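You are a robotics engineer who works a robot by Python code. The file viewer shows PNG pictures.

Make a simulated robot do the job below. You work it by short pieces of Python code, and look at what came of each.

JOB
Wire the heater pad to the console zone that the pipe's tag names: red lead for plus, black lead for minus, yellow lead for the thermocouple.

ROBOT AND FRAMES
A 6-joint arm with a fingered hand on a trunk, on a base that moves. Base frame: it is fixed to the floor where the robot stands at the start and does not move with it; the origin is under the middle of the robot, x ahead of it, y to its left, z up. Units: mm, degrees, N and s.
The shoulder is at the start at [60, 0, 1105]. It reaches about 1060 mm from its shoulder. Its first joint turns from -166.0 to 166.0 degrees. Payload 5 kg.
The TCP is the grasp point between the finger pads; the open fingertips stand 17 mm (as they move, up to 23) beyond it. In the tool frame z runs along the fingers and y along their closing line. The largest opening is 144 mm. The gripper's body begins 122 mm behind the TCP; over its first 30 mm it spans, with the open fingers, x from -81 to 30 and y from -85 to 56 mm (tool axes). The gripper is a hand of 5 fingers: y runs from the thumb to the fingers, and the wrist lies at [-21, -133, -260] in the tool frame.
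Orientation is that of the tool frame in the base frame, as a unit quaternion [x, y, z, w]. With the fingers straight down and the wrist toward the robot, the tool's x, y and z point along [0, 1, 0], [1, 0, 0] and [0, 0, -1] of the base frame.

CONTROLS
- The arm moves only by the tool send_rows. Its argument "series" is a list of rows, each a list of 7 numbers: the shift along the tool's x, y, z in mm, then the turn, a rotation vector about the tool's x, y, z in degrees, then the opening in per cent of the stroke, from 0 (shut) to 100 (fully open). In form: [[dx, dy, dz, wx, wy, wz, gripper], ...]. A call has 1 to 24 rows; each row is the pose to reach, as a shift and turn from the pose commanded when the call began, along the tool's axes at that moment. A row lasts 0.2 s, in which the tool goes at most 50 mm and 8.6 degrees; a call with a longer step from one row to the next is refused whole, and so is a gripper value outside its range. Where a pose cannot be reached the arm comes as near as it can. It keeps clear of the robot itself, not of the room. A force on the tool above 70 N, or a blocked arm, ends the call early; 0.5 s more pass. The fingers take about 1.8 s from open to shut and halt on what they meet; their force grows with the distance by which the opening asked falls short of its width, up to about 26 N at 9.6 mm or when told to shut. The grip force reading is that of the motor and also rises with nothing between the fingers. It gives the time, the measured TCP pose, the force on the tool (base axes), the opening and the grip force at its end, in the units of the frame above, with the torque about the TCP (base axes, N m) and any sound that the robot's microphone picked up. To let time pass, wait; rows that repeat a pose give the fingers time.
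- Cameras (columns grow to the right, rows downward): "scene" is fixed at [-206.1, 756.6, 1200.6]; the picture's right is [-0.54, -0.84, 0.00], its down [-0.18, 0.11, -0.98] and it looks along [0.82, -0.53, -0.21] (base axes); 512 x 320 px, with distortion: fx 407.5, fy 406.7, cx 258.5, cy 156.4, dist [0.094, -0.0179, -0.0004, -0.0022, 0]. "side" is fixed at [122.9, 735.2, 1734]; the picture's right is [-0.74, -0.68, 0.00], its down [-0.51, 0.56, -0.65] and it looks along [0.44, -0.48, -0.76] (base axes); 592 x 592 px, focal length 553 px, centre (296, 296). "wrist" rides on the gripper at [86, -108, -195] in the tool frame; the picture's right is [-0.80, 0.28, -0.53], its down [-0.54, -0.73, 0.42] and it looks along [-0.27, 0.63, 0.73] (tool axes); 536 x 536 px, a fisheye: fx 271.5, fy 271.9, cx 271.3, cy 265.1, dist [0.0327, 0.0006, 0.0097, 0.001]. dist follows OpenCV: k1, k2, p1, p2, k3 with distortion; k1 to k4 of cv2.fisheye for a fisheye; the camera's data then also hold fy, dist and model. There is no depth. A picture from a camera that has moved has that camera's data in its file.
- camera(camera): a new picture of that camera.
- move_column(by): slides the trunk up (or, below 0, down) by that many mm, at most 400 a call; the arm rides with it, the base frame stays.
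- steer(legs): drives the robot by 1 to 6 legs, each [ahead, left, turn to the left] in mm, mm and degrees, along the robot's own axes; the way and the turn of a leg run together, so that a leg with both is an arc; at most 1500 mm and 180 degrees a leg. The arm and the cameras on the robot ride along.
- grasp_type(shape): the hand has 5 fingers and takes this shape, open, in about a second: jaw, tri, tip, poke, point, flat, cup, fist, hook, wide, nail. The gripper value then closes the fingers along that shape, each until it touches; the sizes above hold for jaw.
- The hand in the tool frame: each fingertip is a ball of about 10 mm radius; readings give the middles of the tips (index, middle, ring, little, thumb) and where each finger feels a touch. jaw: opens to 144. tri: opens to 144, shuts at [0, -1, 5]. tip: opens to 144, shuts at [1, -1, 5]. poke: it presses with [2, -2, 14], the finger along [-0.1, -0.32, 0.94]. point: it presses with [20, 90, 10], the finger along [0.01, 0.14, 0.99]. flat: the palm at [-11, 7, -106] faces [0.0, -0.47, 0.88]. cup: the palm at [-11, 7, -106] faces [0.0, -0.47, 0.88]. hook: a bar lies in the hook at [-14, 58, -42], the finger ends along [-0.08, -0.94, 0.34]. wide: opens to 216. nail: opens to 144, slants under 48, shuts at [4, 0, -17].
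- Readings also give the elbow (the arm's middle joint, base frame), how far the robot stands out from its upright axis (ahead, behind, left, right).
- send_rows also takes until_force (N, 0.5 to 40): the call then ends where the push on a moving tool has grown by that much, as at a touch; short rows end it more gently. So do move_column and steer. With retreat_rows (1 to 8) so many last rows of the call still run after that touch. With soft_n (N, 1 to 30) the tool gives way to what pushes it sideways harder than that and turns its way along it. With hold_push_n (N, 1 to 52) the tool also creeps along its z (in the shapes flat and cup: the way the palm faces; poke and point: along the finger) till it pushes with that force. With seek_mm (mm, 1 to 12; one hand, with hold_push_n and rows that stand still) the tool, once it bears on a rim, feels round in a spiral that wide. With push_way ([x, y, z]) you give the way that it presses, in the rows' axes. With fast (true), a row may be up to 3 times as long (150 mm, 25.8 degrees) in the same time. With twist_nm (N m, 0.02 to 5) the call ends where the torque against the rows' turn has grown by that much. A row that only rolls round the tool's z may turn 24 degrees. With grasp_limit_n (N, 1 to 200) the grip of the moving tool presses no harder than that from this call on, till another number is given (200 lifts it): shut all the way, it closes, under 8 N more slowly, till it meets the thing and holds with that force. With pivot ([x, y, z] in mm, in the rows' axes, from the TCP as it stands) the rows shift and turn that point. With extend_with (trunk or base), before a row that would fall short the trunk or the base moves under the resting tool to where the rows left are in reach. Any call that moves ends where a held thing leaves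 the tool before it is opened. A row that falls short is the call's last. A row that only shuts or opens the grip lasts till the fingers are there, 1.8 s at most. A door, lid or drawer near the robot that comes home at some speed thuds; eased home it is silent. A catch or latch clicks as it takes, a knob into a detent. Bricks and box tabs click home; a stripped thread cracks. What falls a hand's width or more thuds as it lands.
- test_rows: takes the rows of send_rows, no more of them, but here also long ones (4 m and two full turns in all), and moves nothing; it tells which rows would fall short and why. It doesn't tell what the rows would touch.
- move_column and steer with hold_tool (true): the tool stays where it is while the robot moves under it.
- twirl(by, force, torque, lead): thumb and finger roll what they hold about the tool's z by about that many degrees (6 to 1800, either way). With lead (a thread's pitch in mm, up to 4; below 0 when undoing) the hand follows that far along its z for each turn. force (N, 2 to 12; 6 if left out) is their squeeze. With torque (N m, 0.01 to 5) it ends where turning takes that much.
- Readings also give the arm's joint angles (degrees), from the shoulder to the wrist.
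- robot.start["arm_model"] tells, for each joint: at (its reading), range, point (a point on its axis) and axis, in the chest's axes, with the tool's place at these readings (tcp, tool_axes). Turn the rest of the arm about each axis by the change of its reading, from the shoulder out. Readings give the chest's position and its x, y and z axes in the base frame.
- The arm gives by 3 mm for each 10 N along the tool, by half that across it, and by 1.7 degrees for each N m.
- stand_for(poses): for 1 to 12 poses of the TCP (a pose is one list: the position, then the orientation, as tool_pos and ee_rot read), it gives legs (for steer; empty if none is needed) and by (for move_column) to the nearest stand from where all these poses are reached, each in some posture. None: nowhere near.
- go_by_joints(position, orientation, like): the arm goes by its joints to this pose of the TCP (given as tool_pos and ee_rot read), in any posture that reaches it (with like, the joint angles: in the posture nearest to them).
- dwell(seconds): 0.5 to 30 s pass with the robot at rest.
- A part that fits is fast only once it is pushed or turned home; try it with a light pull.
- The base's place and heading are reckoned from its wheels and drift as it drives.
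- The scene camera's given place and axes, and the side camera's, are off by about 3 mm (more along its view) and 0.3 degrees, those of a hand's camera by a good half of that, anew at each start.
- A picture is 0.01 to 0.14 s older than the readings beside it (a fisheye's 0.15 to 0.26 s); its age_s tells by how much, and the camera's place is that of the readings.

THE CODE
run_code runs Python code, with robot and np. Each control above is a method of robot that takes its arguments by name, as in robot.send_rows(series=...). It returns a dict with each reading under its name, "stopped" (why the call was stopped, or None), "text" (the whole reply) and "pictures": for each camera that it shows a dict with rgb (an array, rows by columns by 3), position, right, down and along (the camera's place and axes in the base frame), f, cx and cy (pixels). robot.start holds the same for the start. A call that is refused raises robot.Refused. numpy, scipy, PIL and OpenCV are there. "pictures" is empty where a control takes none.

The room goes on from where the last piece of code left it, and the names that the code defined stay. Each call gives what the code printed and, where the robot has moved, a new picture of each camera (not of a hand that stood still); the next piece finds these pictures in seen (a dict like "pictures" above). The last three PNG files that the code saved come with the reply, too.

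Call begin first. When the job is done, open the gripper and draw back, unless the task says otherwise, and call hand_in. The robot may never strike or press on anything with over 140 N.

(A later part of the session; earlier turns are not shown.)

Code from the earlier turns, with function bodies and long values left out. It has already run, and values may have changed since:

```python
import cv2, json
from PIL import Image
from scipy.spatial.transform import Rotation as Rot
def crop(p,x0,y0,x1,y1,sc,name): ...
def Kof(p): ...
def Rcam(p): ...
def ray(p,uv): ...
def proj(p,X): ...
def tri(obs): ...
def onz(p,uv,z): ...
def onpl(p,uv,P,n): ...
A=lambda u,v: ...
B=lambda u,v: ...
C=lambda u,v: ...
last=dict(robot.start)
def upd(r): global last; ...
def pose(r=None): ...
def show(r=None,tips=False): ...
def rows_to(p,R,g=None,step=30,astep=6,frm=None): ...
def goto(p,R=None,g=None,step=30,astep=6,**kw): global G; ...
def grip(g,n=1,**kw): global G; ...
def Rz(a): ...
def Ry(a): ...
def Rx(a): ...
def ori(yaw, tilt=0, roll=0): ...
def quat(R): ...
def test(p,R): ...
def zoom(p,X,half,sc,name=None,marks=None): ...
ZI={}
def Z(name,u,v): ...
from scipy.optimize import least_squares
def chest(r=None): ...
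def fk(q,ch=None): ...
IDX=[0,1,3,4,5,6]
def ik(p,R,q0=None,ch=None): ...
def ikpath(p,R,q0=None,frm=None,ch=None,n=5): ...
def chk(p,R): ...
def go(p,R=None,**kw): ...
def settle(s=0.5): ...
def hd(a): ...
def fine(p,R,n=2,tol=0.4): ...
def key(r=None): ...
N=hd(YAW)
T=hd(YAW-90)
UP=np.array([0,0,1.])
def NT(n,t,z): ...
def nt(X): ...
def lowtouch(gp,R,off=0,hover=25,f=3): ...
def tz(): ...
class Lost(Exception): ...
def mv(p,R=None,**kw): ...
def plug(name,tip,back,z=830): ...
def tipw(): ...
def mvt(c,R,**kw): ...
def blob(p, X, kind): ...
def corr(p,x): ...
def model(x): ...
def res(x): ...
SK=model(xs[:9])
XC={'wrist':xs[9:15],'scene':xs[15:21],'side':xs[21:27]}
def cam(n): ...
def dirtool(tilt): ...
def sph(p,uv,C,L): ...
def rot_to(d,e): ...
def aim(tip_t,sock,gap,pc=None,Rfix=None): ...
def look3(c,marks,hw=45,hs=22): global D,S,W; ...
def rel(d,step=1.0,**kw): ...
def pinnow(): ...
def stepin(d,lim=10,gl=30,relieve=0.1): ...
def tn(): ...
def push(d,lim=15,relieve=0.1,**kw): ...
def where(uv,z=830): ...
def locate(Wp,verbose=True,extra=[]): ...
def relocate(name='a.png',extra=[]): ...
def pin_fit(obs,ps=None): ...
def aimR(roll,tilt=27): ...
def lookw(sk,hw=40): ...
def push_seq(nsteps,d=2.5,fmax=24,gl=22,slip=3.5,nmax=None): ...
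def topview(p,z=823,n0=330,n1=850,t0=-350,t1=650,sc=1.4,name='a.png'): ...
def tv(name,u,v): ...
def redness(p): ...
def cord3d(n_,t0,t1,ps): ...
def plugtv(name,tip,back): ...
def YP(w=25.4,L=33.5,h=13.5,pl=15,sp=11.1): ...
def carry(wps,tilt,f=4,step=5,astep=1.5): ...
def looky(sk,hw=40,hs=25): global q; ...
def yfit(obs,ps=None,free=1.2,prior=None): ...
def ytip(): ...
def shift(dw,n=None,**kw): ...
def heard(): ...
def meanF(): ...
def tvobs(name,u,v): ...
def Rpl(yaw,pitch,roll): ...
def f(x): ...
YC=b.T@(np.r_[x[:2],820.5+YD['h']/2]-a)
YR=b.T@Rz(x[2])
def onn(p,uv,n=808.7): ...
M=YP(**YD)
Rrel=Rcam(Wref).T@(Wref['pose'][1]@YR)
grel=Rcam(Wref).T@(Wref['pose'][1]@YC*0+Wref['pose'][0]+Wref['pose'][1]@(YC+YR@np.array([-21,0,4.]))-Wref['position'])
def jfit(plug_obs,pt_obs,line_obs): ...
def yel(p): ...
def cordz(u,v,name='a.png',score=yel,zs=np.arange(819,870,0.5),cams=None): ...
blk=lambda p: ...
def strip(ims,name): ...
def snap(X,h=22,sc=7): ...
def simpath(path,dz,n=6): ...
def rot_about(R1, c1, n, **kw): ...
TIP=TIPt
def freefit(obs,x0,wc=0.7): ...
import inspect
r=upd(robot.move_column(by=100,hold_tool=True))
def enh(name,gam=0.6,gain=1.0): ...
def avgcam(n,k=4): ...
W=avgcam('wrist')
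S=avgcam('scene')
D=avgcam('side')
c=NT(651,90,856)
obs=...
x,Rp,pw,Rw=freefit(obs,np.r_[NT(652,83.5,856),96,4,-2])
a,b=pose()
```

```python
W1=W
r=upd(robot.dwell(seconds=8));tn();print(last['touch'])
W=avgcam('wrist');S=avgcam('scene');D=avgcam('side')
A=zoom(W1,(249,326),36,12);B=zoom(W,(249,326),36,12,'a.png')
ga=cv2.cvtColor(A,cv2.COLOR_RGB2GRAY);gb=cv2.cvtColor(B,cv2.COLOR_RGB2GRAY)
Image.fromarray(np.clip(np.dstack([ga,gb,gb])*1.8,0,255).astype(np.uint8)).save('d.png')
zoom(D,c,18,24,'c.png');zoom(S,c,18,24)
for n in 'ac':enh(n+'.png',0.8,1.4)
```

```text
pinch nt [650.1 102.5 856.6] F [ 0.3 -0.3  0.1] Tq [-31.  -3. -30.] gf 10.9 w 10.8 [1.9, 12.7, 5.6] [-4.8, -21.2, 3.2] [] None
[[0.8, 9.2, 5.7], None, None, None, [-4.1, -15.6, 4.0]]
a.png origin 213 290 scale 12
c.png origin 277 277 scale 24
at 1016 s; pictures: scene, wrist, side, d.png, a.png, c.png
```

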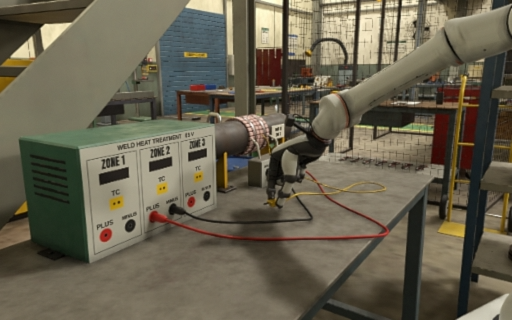

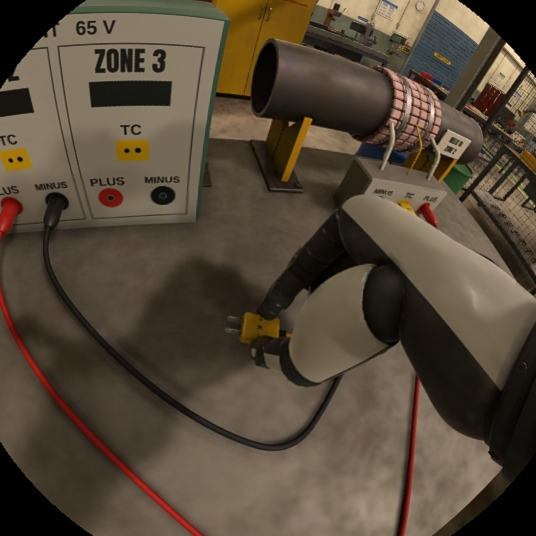

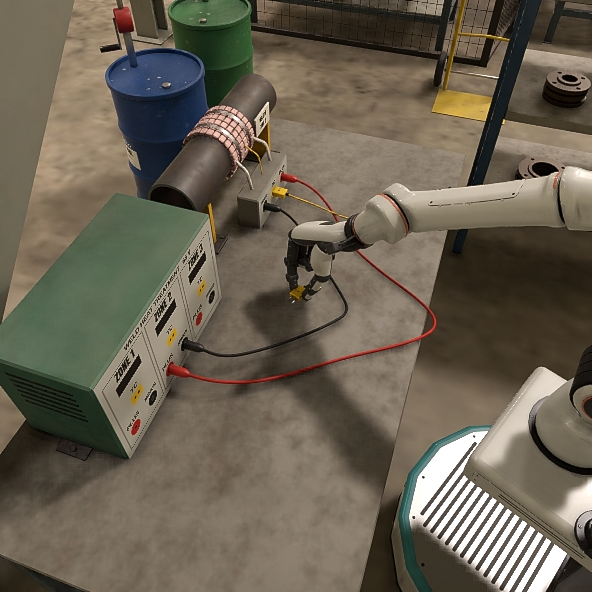

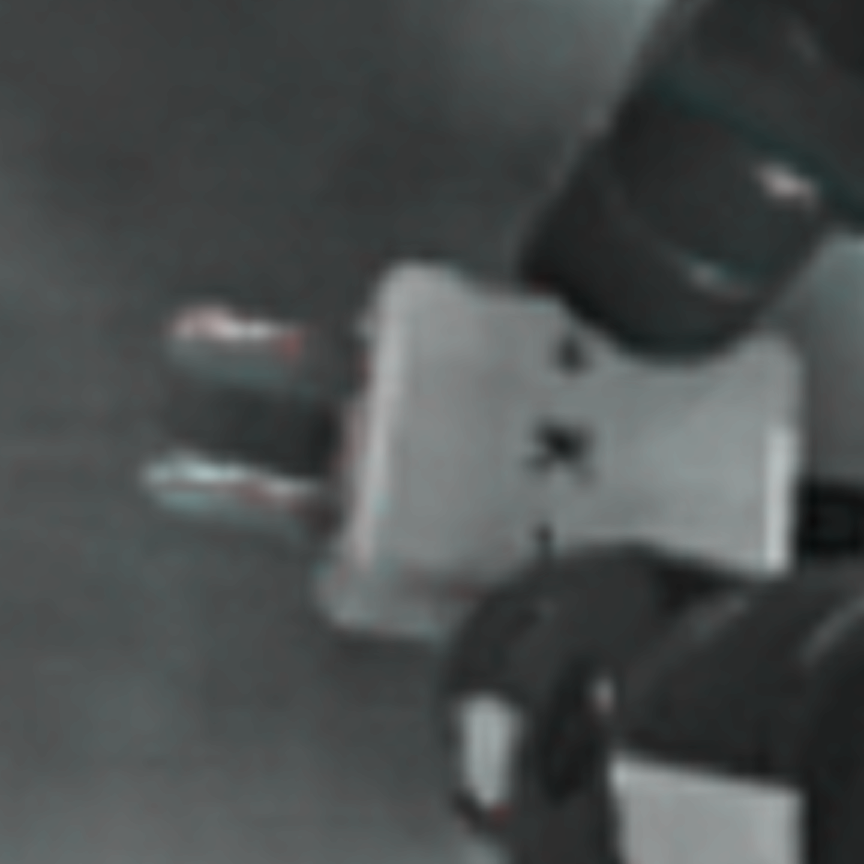

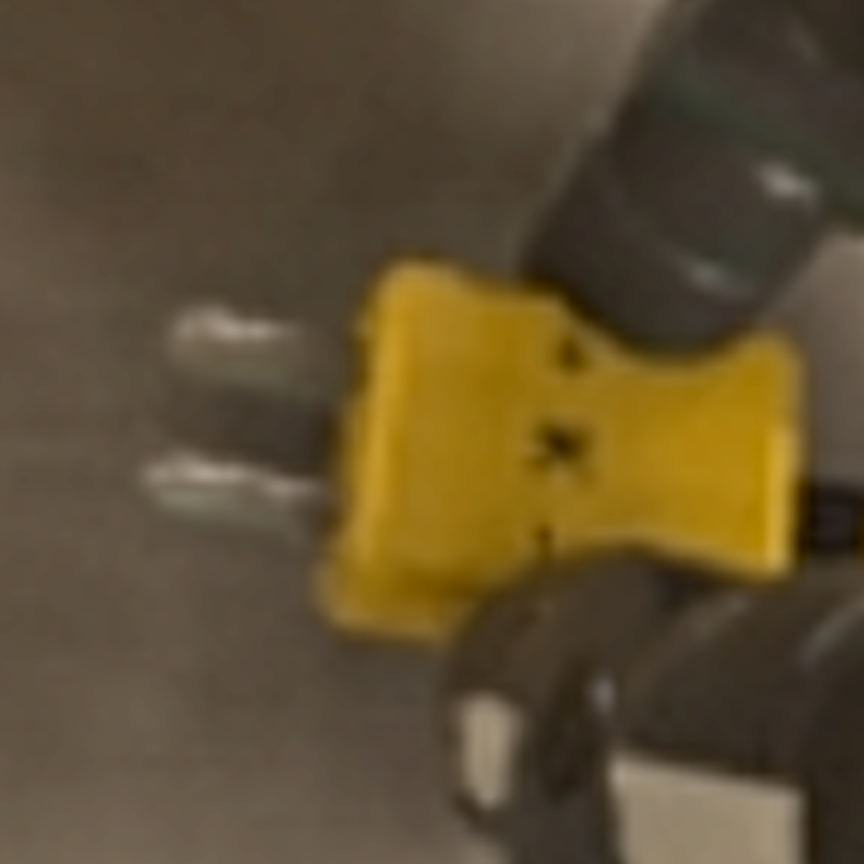

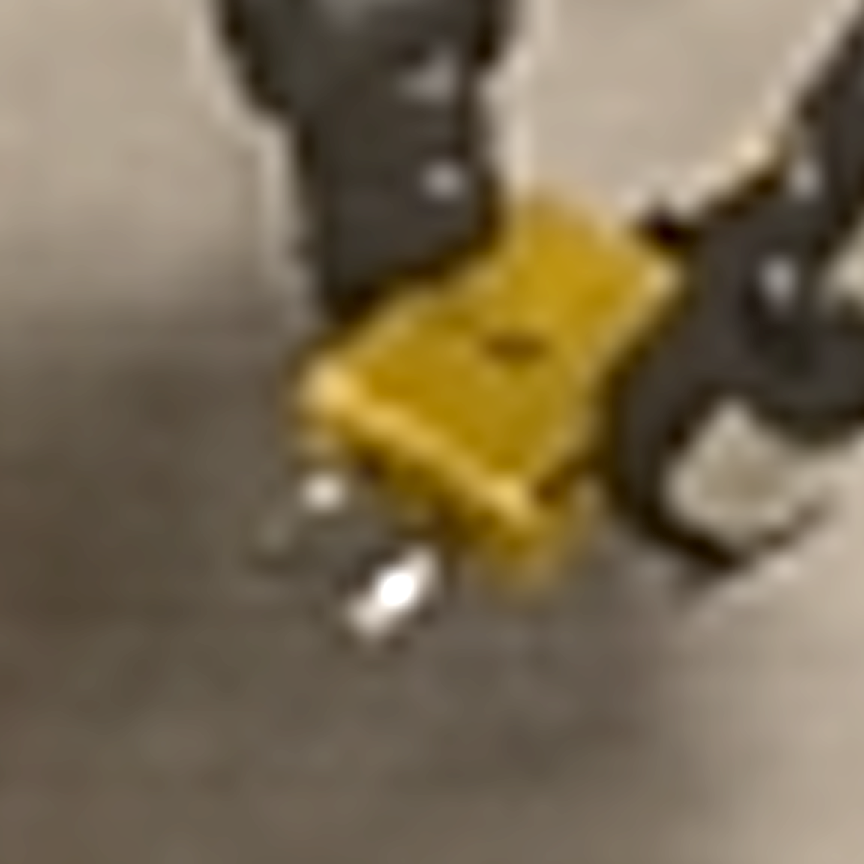

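```python
Rc=Rcam(W1)
cw=x[:3]+x[6:9]
Rrel=Rc.T@Rp; grel=Rc.T@(cw+Rp@np.array([-21,0,4.])-W1['position'])
YC=Rw.T@(cw-pw);YR=Rw.T@Rp
print('YC',YC,'\n',np.round(YR,3))
RI=Rpl(23.5,0,0)@YR.T
def deori(R):
    s=least_squares(lambda v:Rot.from_matrix(ori(*v).T@R).as_rotvec(),[20,10,0]);return s.x
print('hand for insertion',deori(RI))
sk=np.array(SK['z2t']);print(nt(sk))
for d in (60,15,0):
    tcp=sk-d*N-RI@YC;print(d,'tcp',nt(tcp),'pinch',nt(tcp+RI@TIP),'cam',nt(tcp+RI@np.array([86,-108,-195.])))
cp,cR=chest()
h=deori(RI)
simpath([((70,16,0),(650,30,880)),((52,15,0),(650,-60,895)),((30,15,0),(685,-115,915)),((h[0],h[1],h[2]),(725,-133,929)),((h[0],h[1],h[2]),(792,-133,929))],0)
```

```text
YC [15.1 -7.5 12.6] 
 [[ 0.9 -0.3  0.2]
 [-0.3 -1.  -0. ]
 [ 0.2 -0.1 -1. ]]
hand for insertion [ 8.3 14.   0.8]
[ 808.7 -134.4  925. ]
60 tcp [ 729.7 -131.6  933.5] pinch [ 731.4 -131.7  928.5] cam [ 792.3 -223.6 1145. ]
15 tcp [ 774.7 -131.6  933.5] pinch [ 776.4 -131.7  928.5] cam [ 837.3 -223.6 1145. ]
0 tcp [ 789.7 -131.6  933.5] pinch [ 791.4 -131.7  928.5] cam [ 852.3 -223.6 1145. ]
    (70, 16, 0) (650, 30, 880) [-26.   1. 115. -41.  36.  65.] minq5 24 err 0.0 wrist [ 489.    7. 1129.]
    (52, 15, 0) (650, -60, 895) [-43.   7. 105. -61.  65.  90.] minq5 41 err 0.0 wrist [ 508. -134. 1146.]
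    (30, 15, 0) (685, -115, 915) [-50.  24.  80. -69.  95.  95.] minq5 69 err 0.0 wrist [ 581. -237. 1166.]
    (np.float64(8.313187196376719), np.float64(13.9755469916624), np.float64(0.7612949019358893)) (725, -133, 929) [-50.  46.  43. -85. 133.  82.] minq5 100 err 0.0 wrist [ 677. -280. 1183.]
    (np.float64(8.313187196376719), np.float64(13.9755469916624), np.float64(0.7612949019358893)) (792, -133, 929) [-48.  64.  12. -97. 145.  63.] minq5 136 err 21.0 wrist [ 717. -271. 1177.]
at 1016 s; pictures: none, as the robot has not moved
```

```python
print(robot.start['arm_model'])
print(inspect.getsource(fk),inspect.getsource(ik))
tcp=sk+4*N-RI@YC
print(robot.stand_for(poses=[[float(v) for v in np.r_[sk-d*N-RI@YC,Rot.from_matrix(RI).as_quat()]] for d in (60,-4)]))
path=[((70,16,0),(650,30,880)),((52,15,0),(650,-60,895)),((30,15,0),(685,-115,915)),((8.3,14,0.8),(725,-133,929)),((8.3,14,0.8),(796,-133,929))]
cp0=cp.copy()
for dn,dt,dz in [(0,0,50),(0,0,100),(0,-100,50),(30,-100,50),(0,-200,50),(30,-200,50)]:
    cp=cp0+dn*N+dt*T;print(dn,dt,dz);simpath(path,dz)
cp=cp0
```

```text
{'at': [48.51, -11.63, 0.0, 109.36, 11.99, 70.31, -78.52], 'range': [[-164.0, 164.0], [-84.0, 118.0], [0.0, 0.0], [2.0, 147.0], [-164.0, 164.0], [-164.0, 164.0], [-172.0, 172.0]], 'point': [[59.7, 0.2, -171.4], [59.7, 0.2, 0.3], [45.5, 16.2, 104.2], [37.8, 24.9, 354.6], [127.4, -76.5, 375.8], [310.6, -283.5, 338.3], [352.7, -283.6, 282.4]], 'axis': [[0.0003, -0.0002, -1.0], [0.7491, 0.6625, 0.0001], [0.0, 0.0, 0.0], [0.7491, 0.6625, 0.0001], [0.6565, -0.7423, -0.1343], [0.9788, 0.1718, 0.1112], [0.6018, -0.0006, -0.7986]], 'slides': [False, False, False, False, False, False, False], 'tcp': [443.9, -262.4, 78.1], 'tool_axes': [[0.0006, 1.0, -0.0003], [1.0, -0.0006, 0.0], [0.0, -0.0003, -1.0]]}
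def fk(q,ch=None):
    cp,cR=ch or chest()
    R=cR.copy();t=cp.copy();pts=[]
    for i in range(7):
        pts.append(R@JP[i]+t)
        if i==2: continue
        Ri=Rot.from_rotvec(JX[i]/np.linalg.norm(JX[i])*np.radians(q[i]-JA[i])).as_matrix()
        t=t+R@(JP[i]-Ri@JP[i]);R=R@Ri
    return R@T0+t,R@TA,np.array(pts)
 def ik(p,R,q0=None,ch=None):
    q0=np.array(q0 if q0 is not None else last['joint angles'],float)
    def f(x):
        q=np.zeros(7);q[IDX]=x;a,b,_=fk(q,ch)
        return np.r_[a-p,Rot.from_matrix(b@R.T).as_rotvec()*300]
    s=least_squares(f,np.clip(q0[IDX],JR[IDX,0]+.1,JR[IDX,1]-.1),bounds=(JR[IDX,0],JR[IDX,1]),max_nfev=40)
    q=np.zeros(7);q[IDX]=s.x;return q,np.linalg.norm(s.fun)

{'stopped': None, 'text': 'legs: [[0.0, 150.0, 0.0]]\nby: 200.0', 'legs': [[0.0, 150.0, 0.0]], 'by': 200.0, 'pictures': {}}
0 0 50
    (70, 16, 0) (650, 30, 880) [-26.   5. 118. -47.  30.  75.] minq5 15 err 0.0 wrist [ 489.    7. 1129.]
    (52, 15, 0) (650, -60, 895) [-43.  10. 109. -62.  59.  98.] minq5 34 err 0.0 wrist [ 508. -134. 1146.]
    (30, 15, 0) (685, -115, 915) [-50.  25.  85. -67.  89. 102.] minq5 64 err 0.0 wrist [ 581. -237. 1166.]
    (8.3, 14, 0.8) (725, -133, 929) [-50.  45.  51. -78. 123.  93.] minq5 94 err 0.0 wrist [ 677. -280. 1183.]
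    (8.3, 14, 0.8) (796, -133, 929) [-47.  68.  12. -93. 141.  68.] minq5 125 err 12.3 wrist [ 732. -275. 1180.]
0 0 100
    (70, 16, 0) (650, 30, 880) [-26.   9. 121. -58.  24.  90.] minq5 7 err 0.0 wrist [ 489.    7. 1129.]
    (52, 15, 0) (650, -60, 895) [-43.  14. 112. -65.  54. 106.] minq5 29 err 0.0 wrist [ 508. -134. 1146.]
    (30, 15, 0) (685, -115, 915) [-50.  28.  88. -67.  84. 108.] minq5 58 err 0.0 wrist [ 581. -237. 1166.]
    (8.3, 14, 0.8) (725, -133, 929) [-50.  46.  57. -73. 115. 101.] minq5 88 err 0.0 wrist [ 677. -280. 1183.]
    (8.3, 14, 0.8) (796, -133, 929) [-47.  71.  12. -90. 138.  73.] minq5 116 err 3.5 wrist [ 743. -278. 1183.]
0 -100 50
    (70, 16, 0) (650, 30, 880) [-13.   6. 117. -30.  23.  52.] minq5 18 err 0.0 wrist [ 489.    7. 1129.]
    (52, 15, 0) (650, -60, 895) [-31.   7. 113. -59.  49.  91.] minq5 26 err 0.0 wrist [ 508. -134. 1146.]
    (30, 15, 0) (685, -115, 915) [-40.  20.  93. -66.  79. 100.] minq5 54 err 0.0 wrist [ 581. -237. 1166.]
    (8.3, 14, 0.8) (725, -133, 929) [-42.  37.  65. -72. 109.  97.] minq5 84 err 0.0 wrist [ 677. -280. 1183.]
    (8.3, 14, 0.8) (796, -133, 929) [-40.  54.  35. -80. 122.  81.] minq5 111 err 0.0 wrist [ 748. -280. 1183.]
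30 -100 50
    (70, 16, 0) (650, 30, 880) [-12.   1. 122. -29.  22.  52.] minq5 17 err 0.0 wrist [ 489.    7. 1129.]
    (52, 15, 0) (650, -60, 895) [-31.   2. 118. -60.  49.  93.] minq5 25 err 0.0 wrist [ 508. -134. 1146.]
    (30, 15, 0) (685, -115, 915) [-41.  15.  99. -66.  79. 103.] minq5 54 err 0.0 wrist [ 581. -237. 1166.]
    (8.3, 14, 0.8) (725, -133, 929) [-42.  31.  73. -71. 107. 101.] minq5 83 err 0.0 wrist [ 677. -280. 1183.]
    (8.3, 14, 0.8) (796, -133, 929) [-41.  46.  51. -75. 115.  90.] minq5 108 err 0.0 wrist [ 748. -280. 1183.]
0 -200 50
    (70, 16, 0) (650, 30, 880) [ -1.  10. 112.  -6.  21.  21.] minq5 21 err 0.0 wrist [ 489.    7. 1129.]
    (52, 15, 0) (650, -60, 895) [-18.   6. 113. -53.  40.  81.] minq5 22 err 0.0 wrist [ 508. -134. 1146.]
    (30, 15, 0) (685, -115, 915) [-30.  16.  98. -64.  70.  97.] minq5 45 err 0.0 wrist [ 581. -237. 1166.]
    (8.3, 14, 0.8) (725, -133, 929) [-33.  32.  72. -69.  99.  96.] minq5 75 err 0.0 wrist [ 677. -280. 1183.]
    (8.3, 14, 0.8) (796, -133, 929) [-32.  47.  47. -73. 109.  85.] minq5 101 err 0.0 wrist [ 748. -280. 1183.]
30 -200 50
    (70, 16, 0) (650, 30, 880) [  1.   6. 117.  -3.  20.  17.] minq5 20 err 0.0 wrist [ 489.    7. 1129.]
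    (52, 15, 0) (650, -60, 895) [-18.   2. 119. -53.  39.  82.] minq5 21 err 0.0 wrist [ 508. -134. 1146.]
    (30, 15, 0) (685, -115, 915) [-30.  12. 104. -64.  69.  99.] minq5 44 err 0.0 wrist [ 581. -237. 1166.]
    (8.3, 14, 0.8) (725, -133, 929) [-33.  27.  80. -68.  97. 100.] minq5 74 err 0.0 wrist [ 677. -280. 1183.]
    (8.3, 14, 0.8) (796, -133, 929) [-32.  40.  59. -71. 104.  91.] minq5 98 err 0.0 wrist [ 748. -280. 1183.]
at 1016 s; pictures: scene, wrist, side
```

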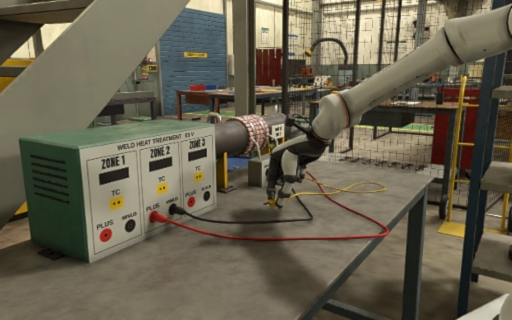

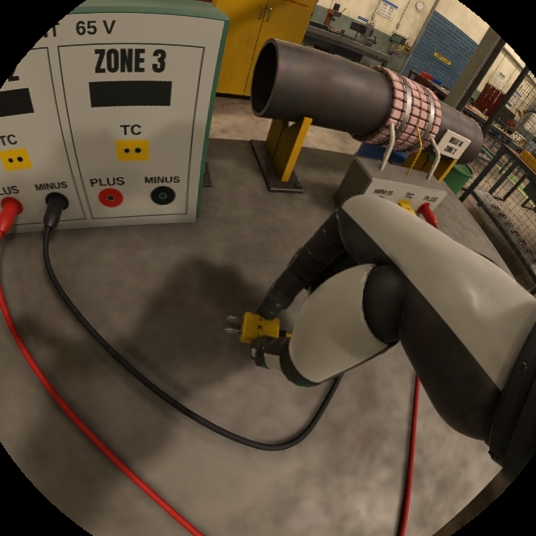

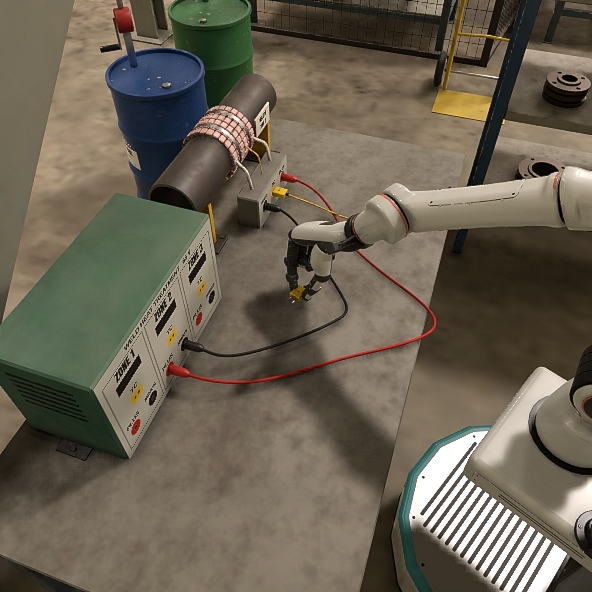

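```python
def simpath2(path,n=6):
    q_=np.array(last['joint angles'],float);dz0=0
    for (yaw,tl,ro),c,dz in path:
        ch0=(cp0+dz0*UP,cR)
        R_=ori(yaw,tl,ro);mn=999;E=0;p0,R0=fk(q_,ch0)[:2];w=Rot.from_matrix(R0.T@R_).as_rotvec();p1=NT(*c)-R_@TIP
        for i in range(1,n+1):
            ch=(cp0+(dz0+(dz-dz0)*i/n)*UP,cR)
            q_,e=ik(p0+(p1-p0)*i/n,R0@Rot.from_rotvec(w*i/n).as_matrix(),q_,ch);mn=min(mn,abs(q_[5]));E=max(E,e)
        dz0=dz;P=fk(q_,ch)[2]
        print('   ',(yaw,tl,ro),c,dz,np.round(q_[IDX]),'minq5',round(mn),'err',round(E,1),'elbow',np.round(nt(P[3])),'wrist',np.round(nt(P[5])))
for dz in (160,200,240):
    print(dz)
    simpath2([((70,16,0),(650,30,880),0),((52,15,0),(650,-60,895),0),((30,15,0),(685,-115,915),0),((30,15,0),(685,-115,915),dz),((8.3,14,0.8),(725,-133,929),dz),((8.3,14,0.8),(791,-132,929),dz),((8.3,14,0.8),(798,-132,929),dz)])
```

```text
160
    (70, 16, 0) (650, 30, 880) 0 [-26.   1. 115. -41.  36.  65.] minq5 24 err 0.0 elbow [ 103.   21. 1273.] wrist [ 489.    7. 1129.]
    (52, 15, 0) (650, -60, 895) 0 [-43.   7. 105. -61.  65.  90.] minq5 41 err 0.0 elbow [ 135.   -5. 1266.] wrist [ 508. -134. 1146.]
    (30, 15, 0) (685, -115, 915) 0 [-50.  24.  80. -69.  95.  95.] minq5 69 err 0.0 elbow [ 216.  -56. 1228.] wrist [ 581. -237. 1166.]
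    (30, 15, 0) (685, -115, 915) 160 [-50.  32.  91. -66.  77. 116.] minq5 77 err 0.0 elbow [ 254.  -75. 1358.] wrist [ 581. -237. 1166.]
    (8.3, 14, 0.8) (725, -133, 929) 160 [-50.  49.  61. -69. 107. 109.] minq5 82 err 0.0 elbow [ 318. -105. 1284.] wrist [ 677. -280. 1183.]
    (8.3, 14, 0.8) (791, -132, 929) 160 [-47.  66.  31. -77. 121.  92.] minq5 108 err 0.0 elbow [ 365. -113. 1190.] wrist [ 743. -279. 1183.]
    (8.3, 14, 0.8) (798, -132, 929) 160 [-47.  69.  24. -80. 124.  88.] minq5 121 err 0.0 elbow [ 372. -115. 1167.] wrist [ 750. -279. 1183.]
200
    (70, 16, 0) (650, 30, 880) 0 [-26.   1. 115. -41.  36.  65.] minq5 24 err 0.0 elbow [ 103.   21. 1273.] wrist [ 489.    7. 1129.]
    (52, 15, 0) (650, -60, 895) 0 [-43.   7. 105. -61.  65.  90.] minq5 41 err 0.0 elbow [ 135.   -5. 1266.] wrist [ 508. -134. 1146.]
    (30, 15, 0) (685, -115, 915) 0 [-50.  24.  80. -69.  95.  95.] minq5 69 err 0.0 elbow [ 216.  -56. 1228.] wrist [ 581. -237. 1166.]
    (30, 15, 0) (685, -115, 915) 200 [-50.  35.  92. -66.  73. 120.] minq5 73 err 0.0 elbow [ 268.  -82. 1385.] wrist [ 581. -237. 1166.]
    (8.3, 14, 0.8) (725, -133, 929) 200 [-50.  51.  63. -67. 102. 113.] minq5 78 err 0.0 elbow [ 325. -108. 1312.] wrist [ 677. -280. 1183.]
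    (8.3, 14, 0.8) (791, -132, 929) 200 [-47.  67.  34. -74. 115.  98.] minq5 104 err 0.0 elbow [ 367. -114. 1224.] wrist [ 743. -279. 1183.]
    (8.3, 14, 0.8) (798, -132, 929) 200 [-47.  70.  29. -75. 118.  95.] minq5 115 err 0.0 elbow [ 372. -115. 1206.] wrist [ 750. -279. 1183.]
240
    (70, 16, 0) (650, 30, 880) 0 [-26.   1. 115. -41.  36.  65.] minq5 24 err 0.0 elbow [ 103.   21. 1273.] wrist [ 489.    7. 1129.]
    (52, 15, 0) (650, -60, 895) 0 [-43.   7. 105. -61.  65.  90.] minq5 41 err 0.0 elbow [ 135.   -5. 1266.] wrist [ 508. -134. 1146.]
    (30, 15, 0) (685, -115, 915) 0 [-50.  24.  80. -69.  95.  95.] minq5 69 err 0.0 elbow [ 216.  -56. 1228.] wrist [ 581. -237. 1166.]
    (30, 15, 0) (685, -115, 915) 240 [-50.  39.  93. -67.  70. 125.] minq5 70 err 0.0 elbow [ 283.  -89. 1410.] wrist [ 581. -237. 1166.]
    (8.3, 14, 0.8) (725, -133, 929) 240 [-50.  54.  64. -65.  98. 117.] minq5 74 err 0.0 elbow [ 333. -112. 1337.] wrist [ 677. -280. 1183.]
    (8.3, 14, 0.8) (791, -132, 929) 240 [-47.  69.  36. -71. 110. 103.] minq5 100 err 0.0 elbow [ 371. -115. 1251.] wrist [ 743. -279. 1183.]
    (8.3, 14, 0.8) (798, -132, 929) 240 [-47.  71.  31. -73. 113. 100.] minq5 111 err 0.0 elbow [ 375. -116. 1235.] wrist [ 750. -279. 1183.]
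at 1016 s; pictures: none, as the robot has not moved
```

```python
carry([(78,(650,85,878)),(70,(650,30,885))],16)
carry([(52,(650,-60,895)),(30,(685,-115,915))],15)
a,b=pose();look3(a+b@YC,[],55,28)
```

```text
pinch nt [649.4  84.2 879.3] F [ 0.2 -1.3  0.2] Tq [-12.  28.  40.] gf 11.2 w 12.6 [1.4, 11.8, 4.7] [-7.1, -20.2, 4.8] [] None
  touch [[0.0, 9.2, 5.2], None, None, None, [-5.0, -15.8, 4.0]]
pinch nt [650.4  29.  883.9] F [0.3 0.3 0. ] Tq [ 17. -14. -30.] gf 11.2 w 11.9 [2.0, 13.1, 5.8] [-7.3, -20.0, 3.3] [] None
  touch [[1.2, 8.5, 6.2], None, None, None, [-5.2, -15.0, 4.4]]
pinch nt [650.3 -58.8 896.3] F [-0.1  0.2 -0.1] Tq [18.  8. 10.] gf 10.4 w 11.8 [2.0, 13.1, 5.8] [-7.3, -20.0, 3.3] [] None
  touch [[1.4, 9.4, 6.8], None, None, None, [-4.9, -15.0, 4.3]]
pinch nt [ 685.5 -116.1  913.4] F [-0.5 -0.2  0.4] Tq [54.  2. 10.] gf 11.1 w 12.0 [2.0, 13.1, 5.8] [-7.3, -20.0, 3.3] [] None
  touch [[1.1, 9.2, 5.3], None, None, None, [-5.1, -15.0, 3.6]]
a.png origin 187 270 scale 8
b.png origin 172 173 scale 16
c.png origin 201 326 scale 16
at 1028 s; pictures: scene, wrist, side, a.png, b.png, c.png
```

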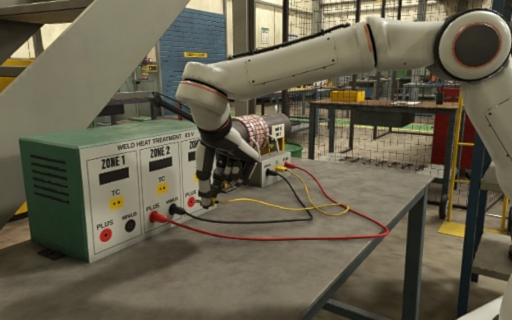

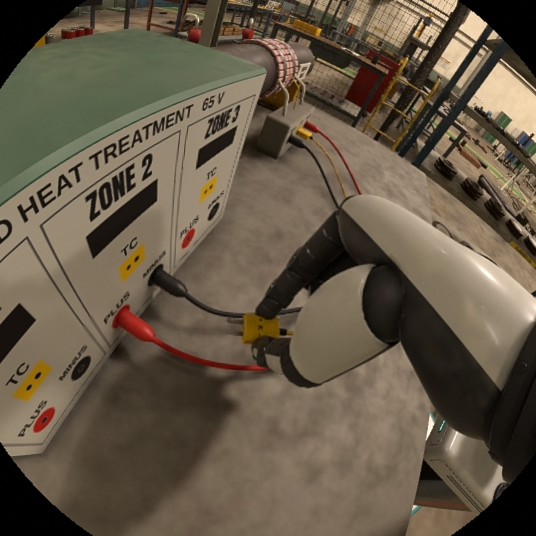

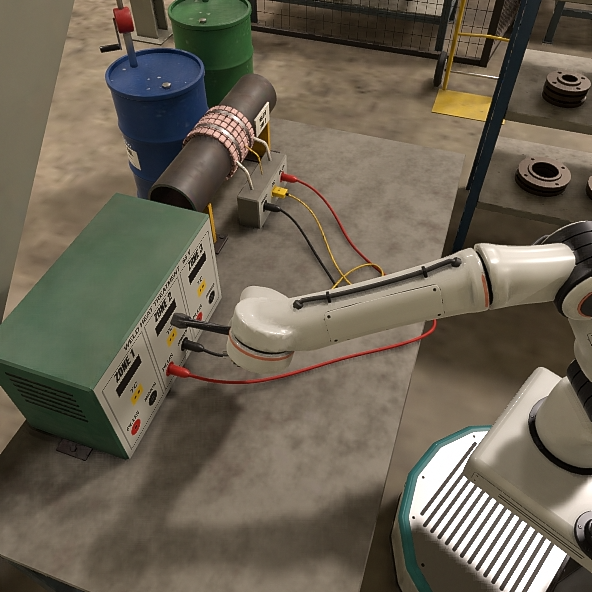

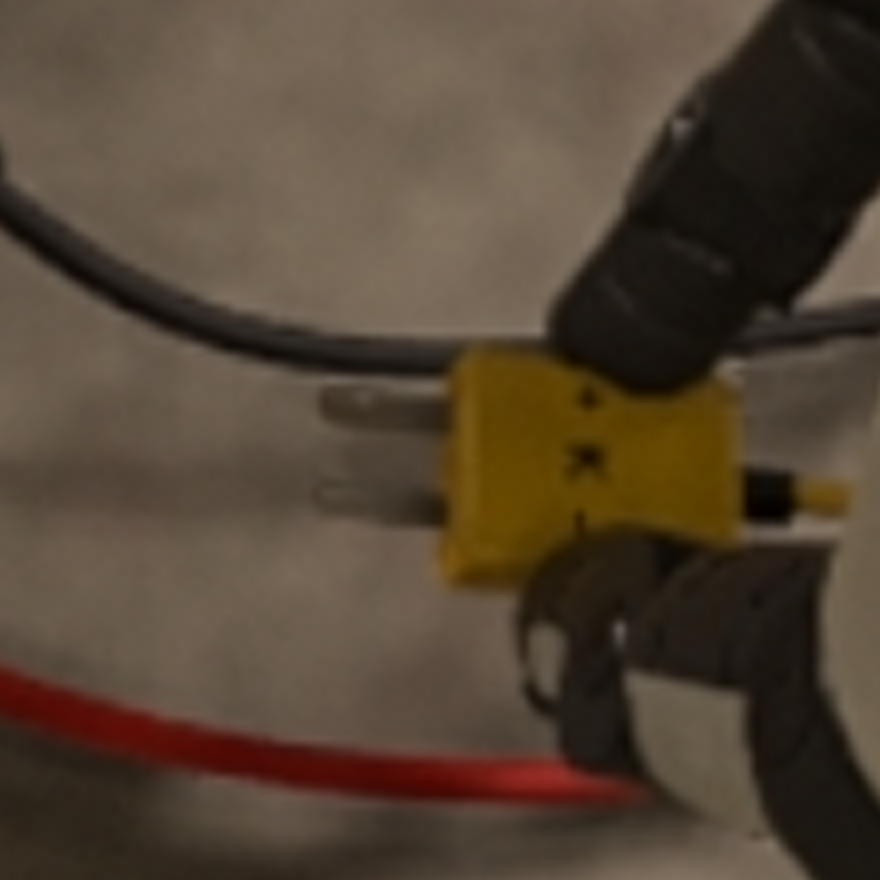

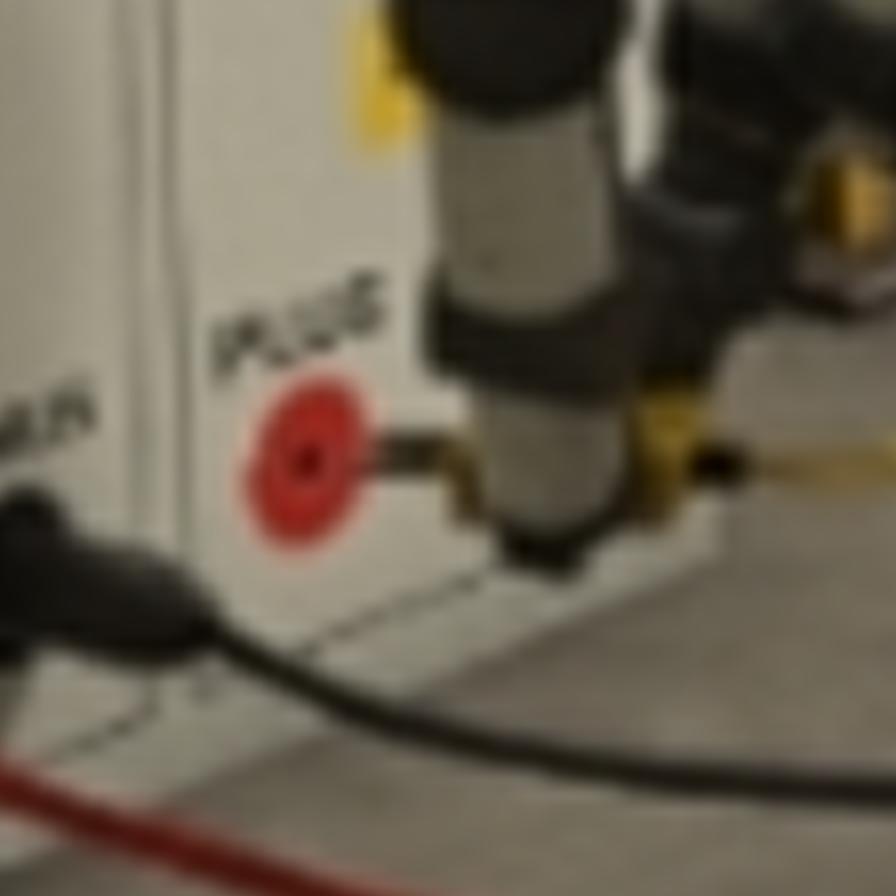

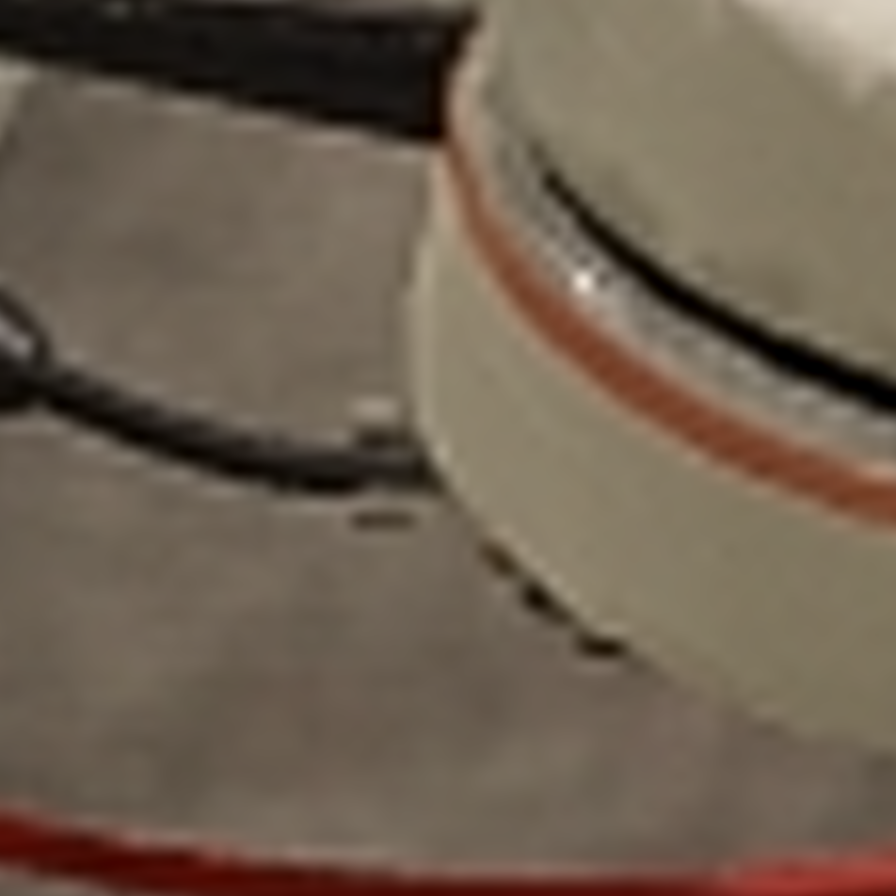

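```python
r=upd(robot.move_column(by=200,hold_tool=True));print(r['stopped'],r['text'].split('\n')[-2]);tn()
r=upd(robot.dwell(seconds=1));tn();print(last['joint angles'])
def look4(c,hw=36,hs=18,marks=None):
    global W,S,D
    W=avgcam('wrist');S=avgcam('scene');D=avgcam('side')
    zoom(W,c,hw,864//(2*hw),'a.png',marks);zoom(S,c,hs,864//(2*hs),'b.png',marks);zoom(D,c,hs,864//(2*hs),'c.png',marks)
    enh('a.png',0.8,1.4);enh('b.png',0.8,1.1);enh('c.png',0.8,1.2)
a,b=pose();look4(a+b@(YC-8*YR[:,0]))
```

```text
None chest position: [1.6, 2.0, 1119.1]
pinch nt [ 685.3 -115.2  912.1] F [0.4 0.5 0.4] Tq [-12.  28.   0.] gf 10.8 w 13.5 [3.5, 13.0, 6.6] [-6.3, -19.2, 2.7] [] None
pinch nt [ 686.5 -115.2  912.9] F [0.6 0.4 0. ] Tq [ 5. 13.  0.] gf 10.6 w 13.5 [3.5, 13.0, 6.6] [-6.3, -19.2, 2.7] [] None
[-49.8, 35.5, 0.0, 92.3, -66.5, 73.3, 120.3]
a.png origin 214 290 scale 12
b.png origin 185 183 scale 24
c.png origin 216 335 scale 24
at 1034 s; pictures: scene, wrist, side, a.png, b.png, c.png
```

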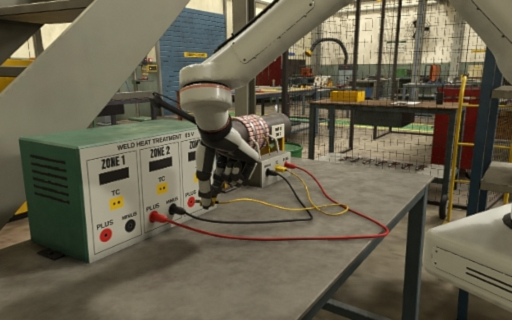

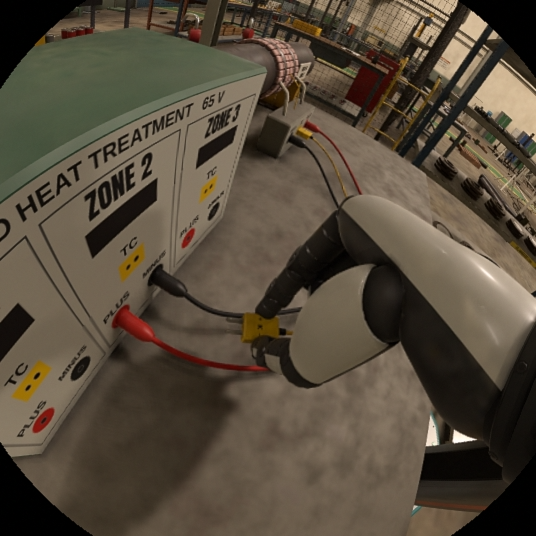

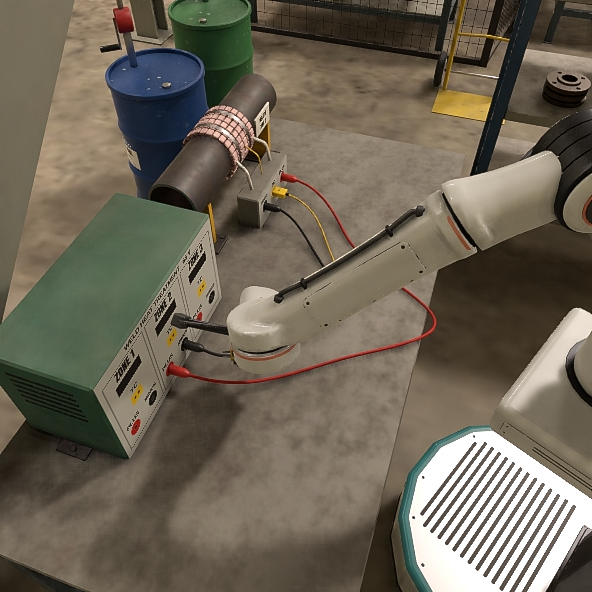

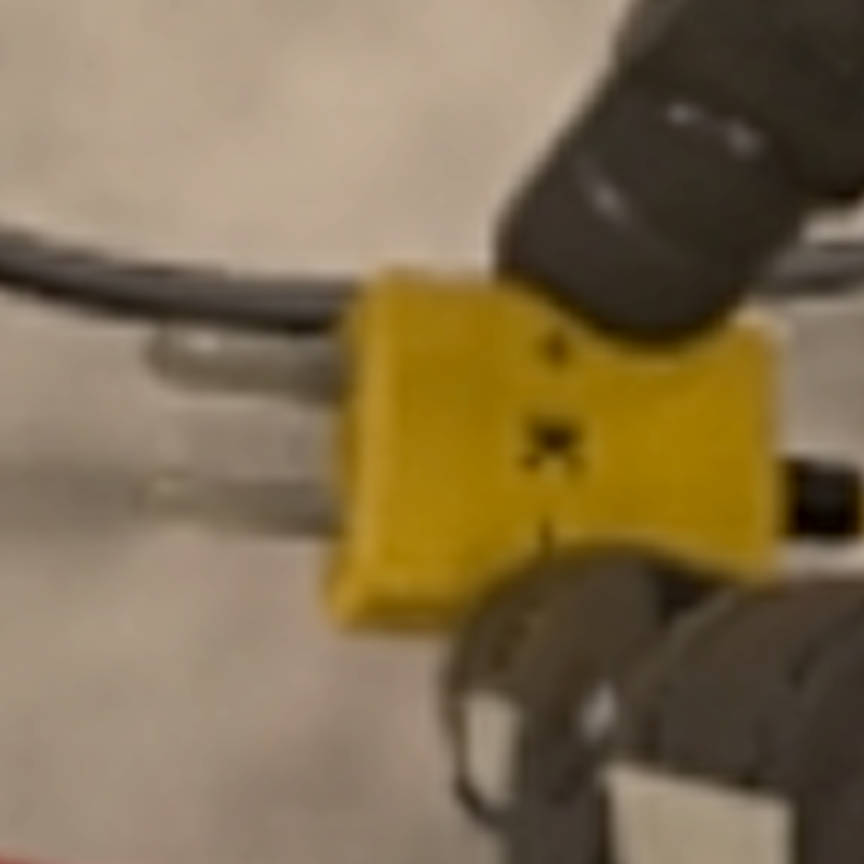

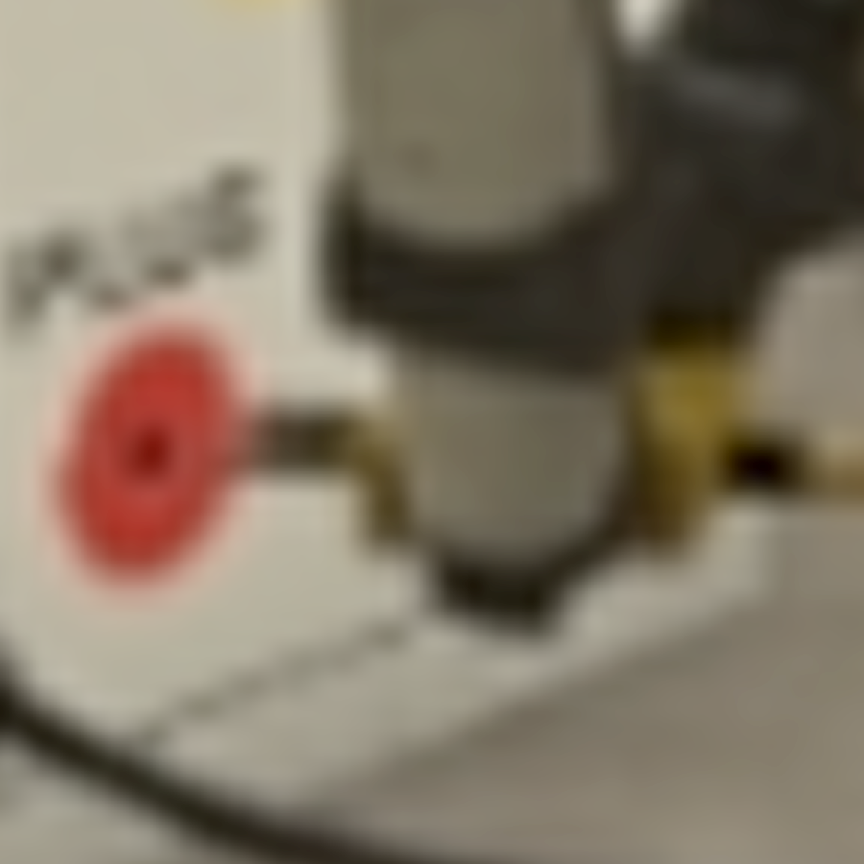

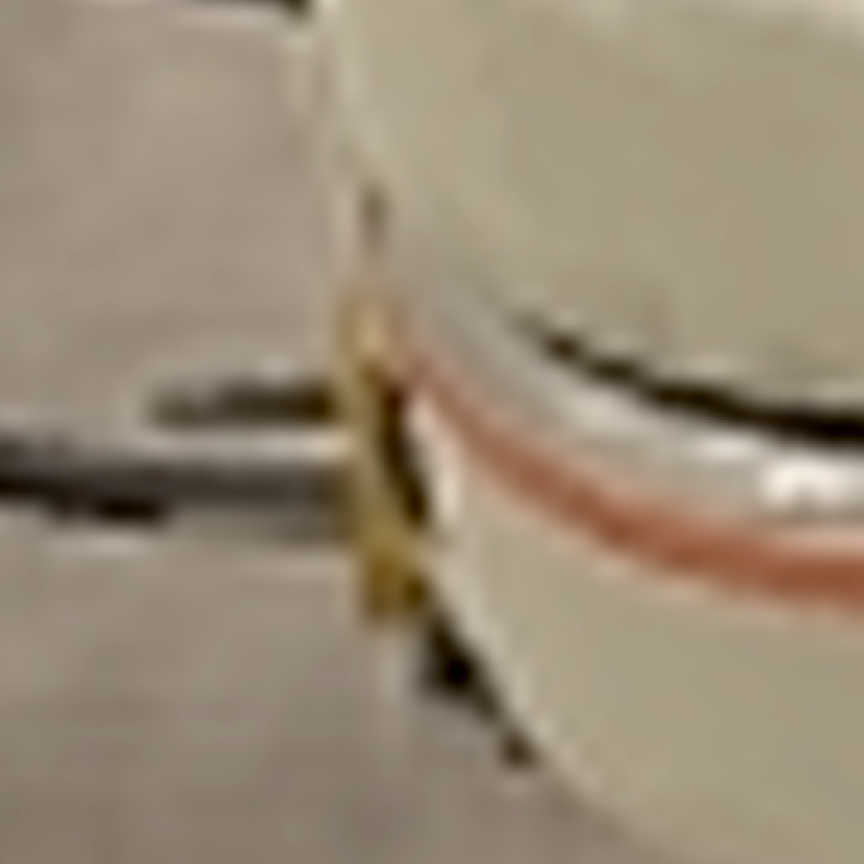

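```python
obs=[('a.png','tfr',378,268),('a.png','tfl',355,588),('a.png','bfl',328,625),('a.png','tbr',783,320),('a.png','pr',143,355),('a.png','pl',135,493),('a.png','kc',553,442),
('b.png','pl',235,455),('b.png','bfl',365,548),('b.png','bbl',690,555),('b.png','sr',805,465),
('c.png','pr',148,408),('c.png','bfl',372,628),('c.png','tfr',350,290)]
a,b=pose()
x,Rp,pw,Rw=freefit(obs,np.r_[a+b@YC,40,0,0])
print('hand',deori(b),'hand true',deori(Rw))
def setgrip():
    global Rrel,grel,YC,YR,RI
    Wp=ZI['a.png'][0];Rc=Rcam(Wp);cw=x[:3]+x[6:9]
    Rrel=Rc.T@Rp; grel=Rc.T@(cw+Rp@np.array([-21,0,4.])-Wp['position'])
    YC=Rw.T@(cw-pw);YR=Rw.T@Rp;RI=Rpl(23.5,0,0)@YR.T
    print('YC',YC,'hand for insertion',deori(RI))
setgrip()
def draw(name,c,Rp,out=None):
    p,x0,y0,sc=ZI[name];im=np.array(Image.open(name))
    def P(v):
        u=proj(p,c+Rp@np.array(v,float));return (int(round((u[0]-x0)*sc+(sc-1)/2)),int(round((u[1]-y0)*sc+(sc-1)/2)))
    E=[('tfr','tfl'),('tfl','tbl'),('tbl','tbr'),('tbr','tfr'),('bfl','bfr'),('bfl','tfl'),('bfr','tfr'),('bfl','bbl'),('bbl','tbl')]
    for i,j in E: cv2.line(im,P(M[i]),P(M[j]),(0,255,255),1)
    for s in (5.4,-5.4): cv2.line(im,P((0,s,0)),P((15,s,0)),(0,255,0),1)
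    cv2.line(im,P((-32.4,0,0)),P(M['sr']),(0,255,0),1)
    Image.fromarray(im).save(out or name)
draw('a.png',x[:3]+x[6:9],Rp);draw('b.png',x[:3],Rp);draw('c.png',x[:3],Rp)
```

```text
front nt [ 698.9 -124.1  910.6] yaw,pitch,roll [48.6 -0.1 -2.4] cam off [ 0.6 -1.5 -0.5]
[-1.   0.   0.4 -1.  -1.   0.3  1.   0.1  0.7 -0.2  0.4  0.2 -0.3  0.1 -2.1 -0.1 -0.9  0.1  1.2  1.   0.7 -0.7  0.7  0.4 -0.2  0.7 -0.5 -1.3 -0.   1.2 -0.4]
ball 0 in plug frame [-18.4 -16.    2. ]
ball 4 in plug frame [-18.1  17.8   4.5]
lowest corner z 903.9479036648489
hand [30.3 14.7 -0.1] hand true [30.2 15.  -0.3]
YC [14.8 -7.9 12.3] hand for insertion [ 5.  14.3  2.1]
at 1034 s; pictures: a.png, b.png, c.png
```

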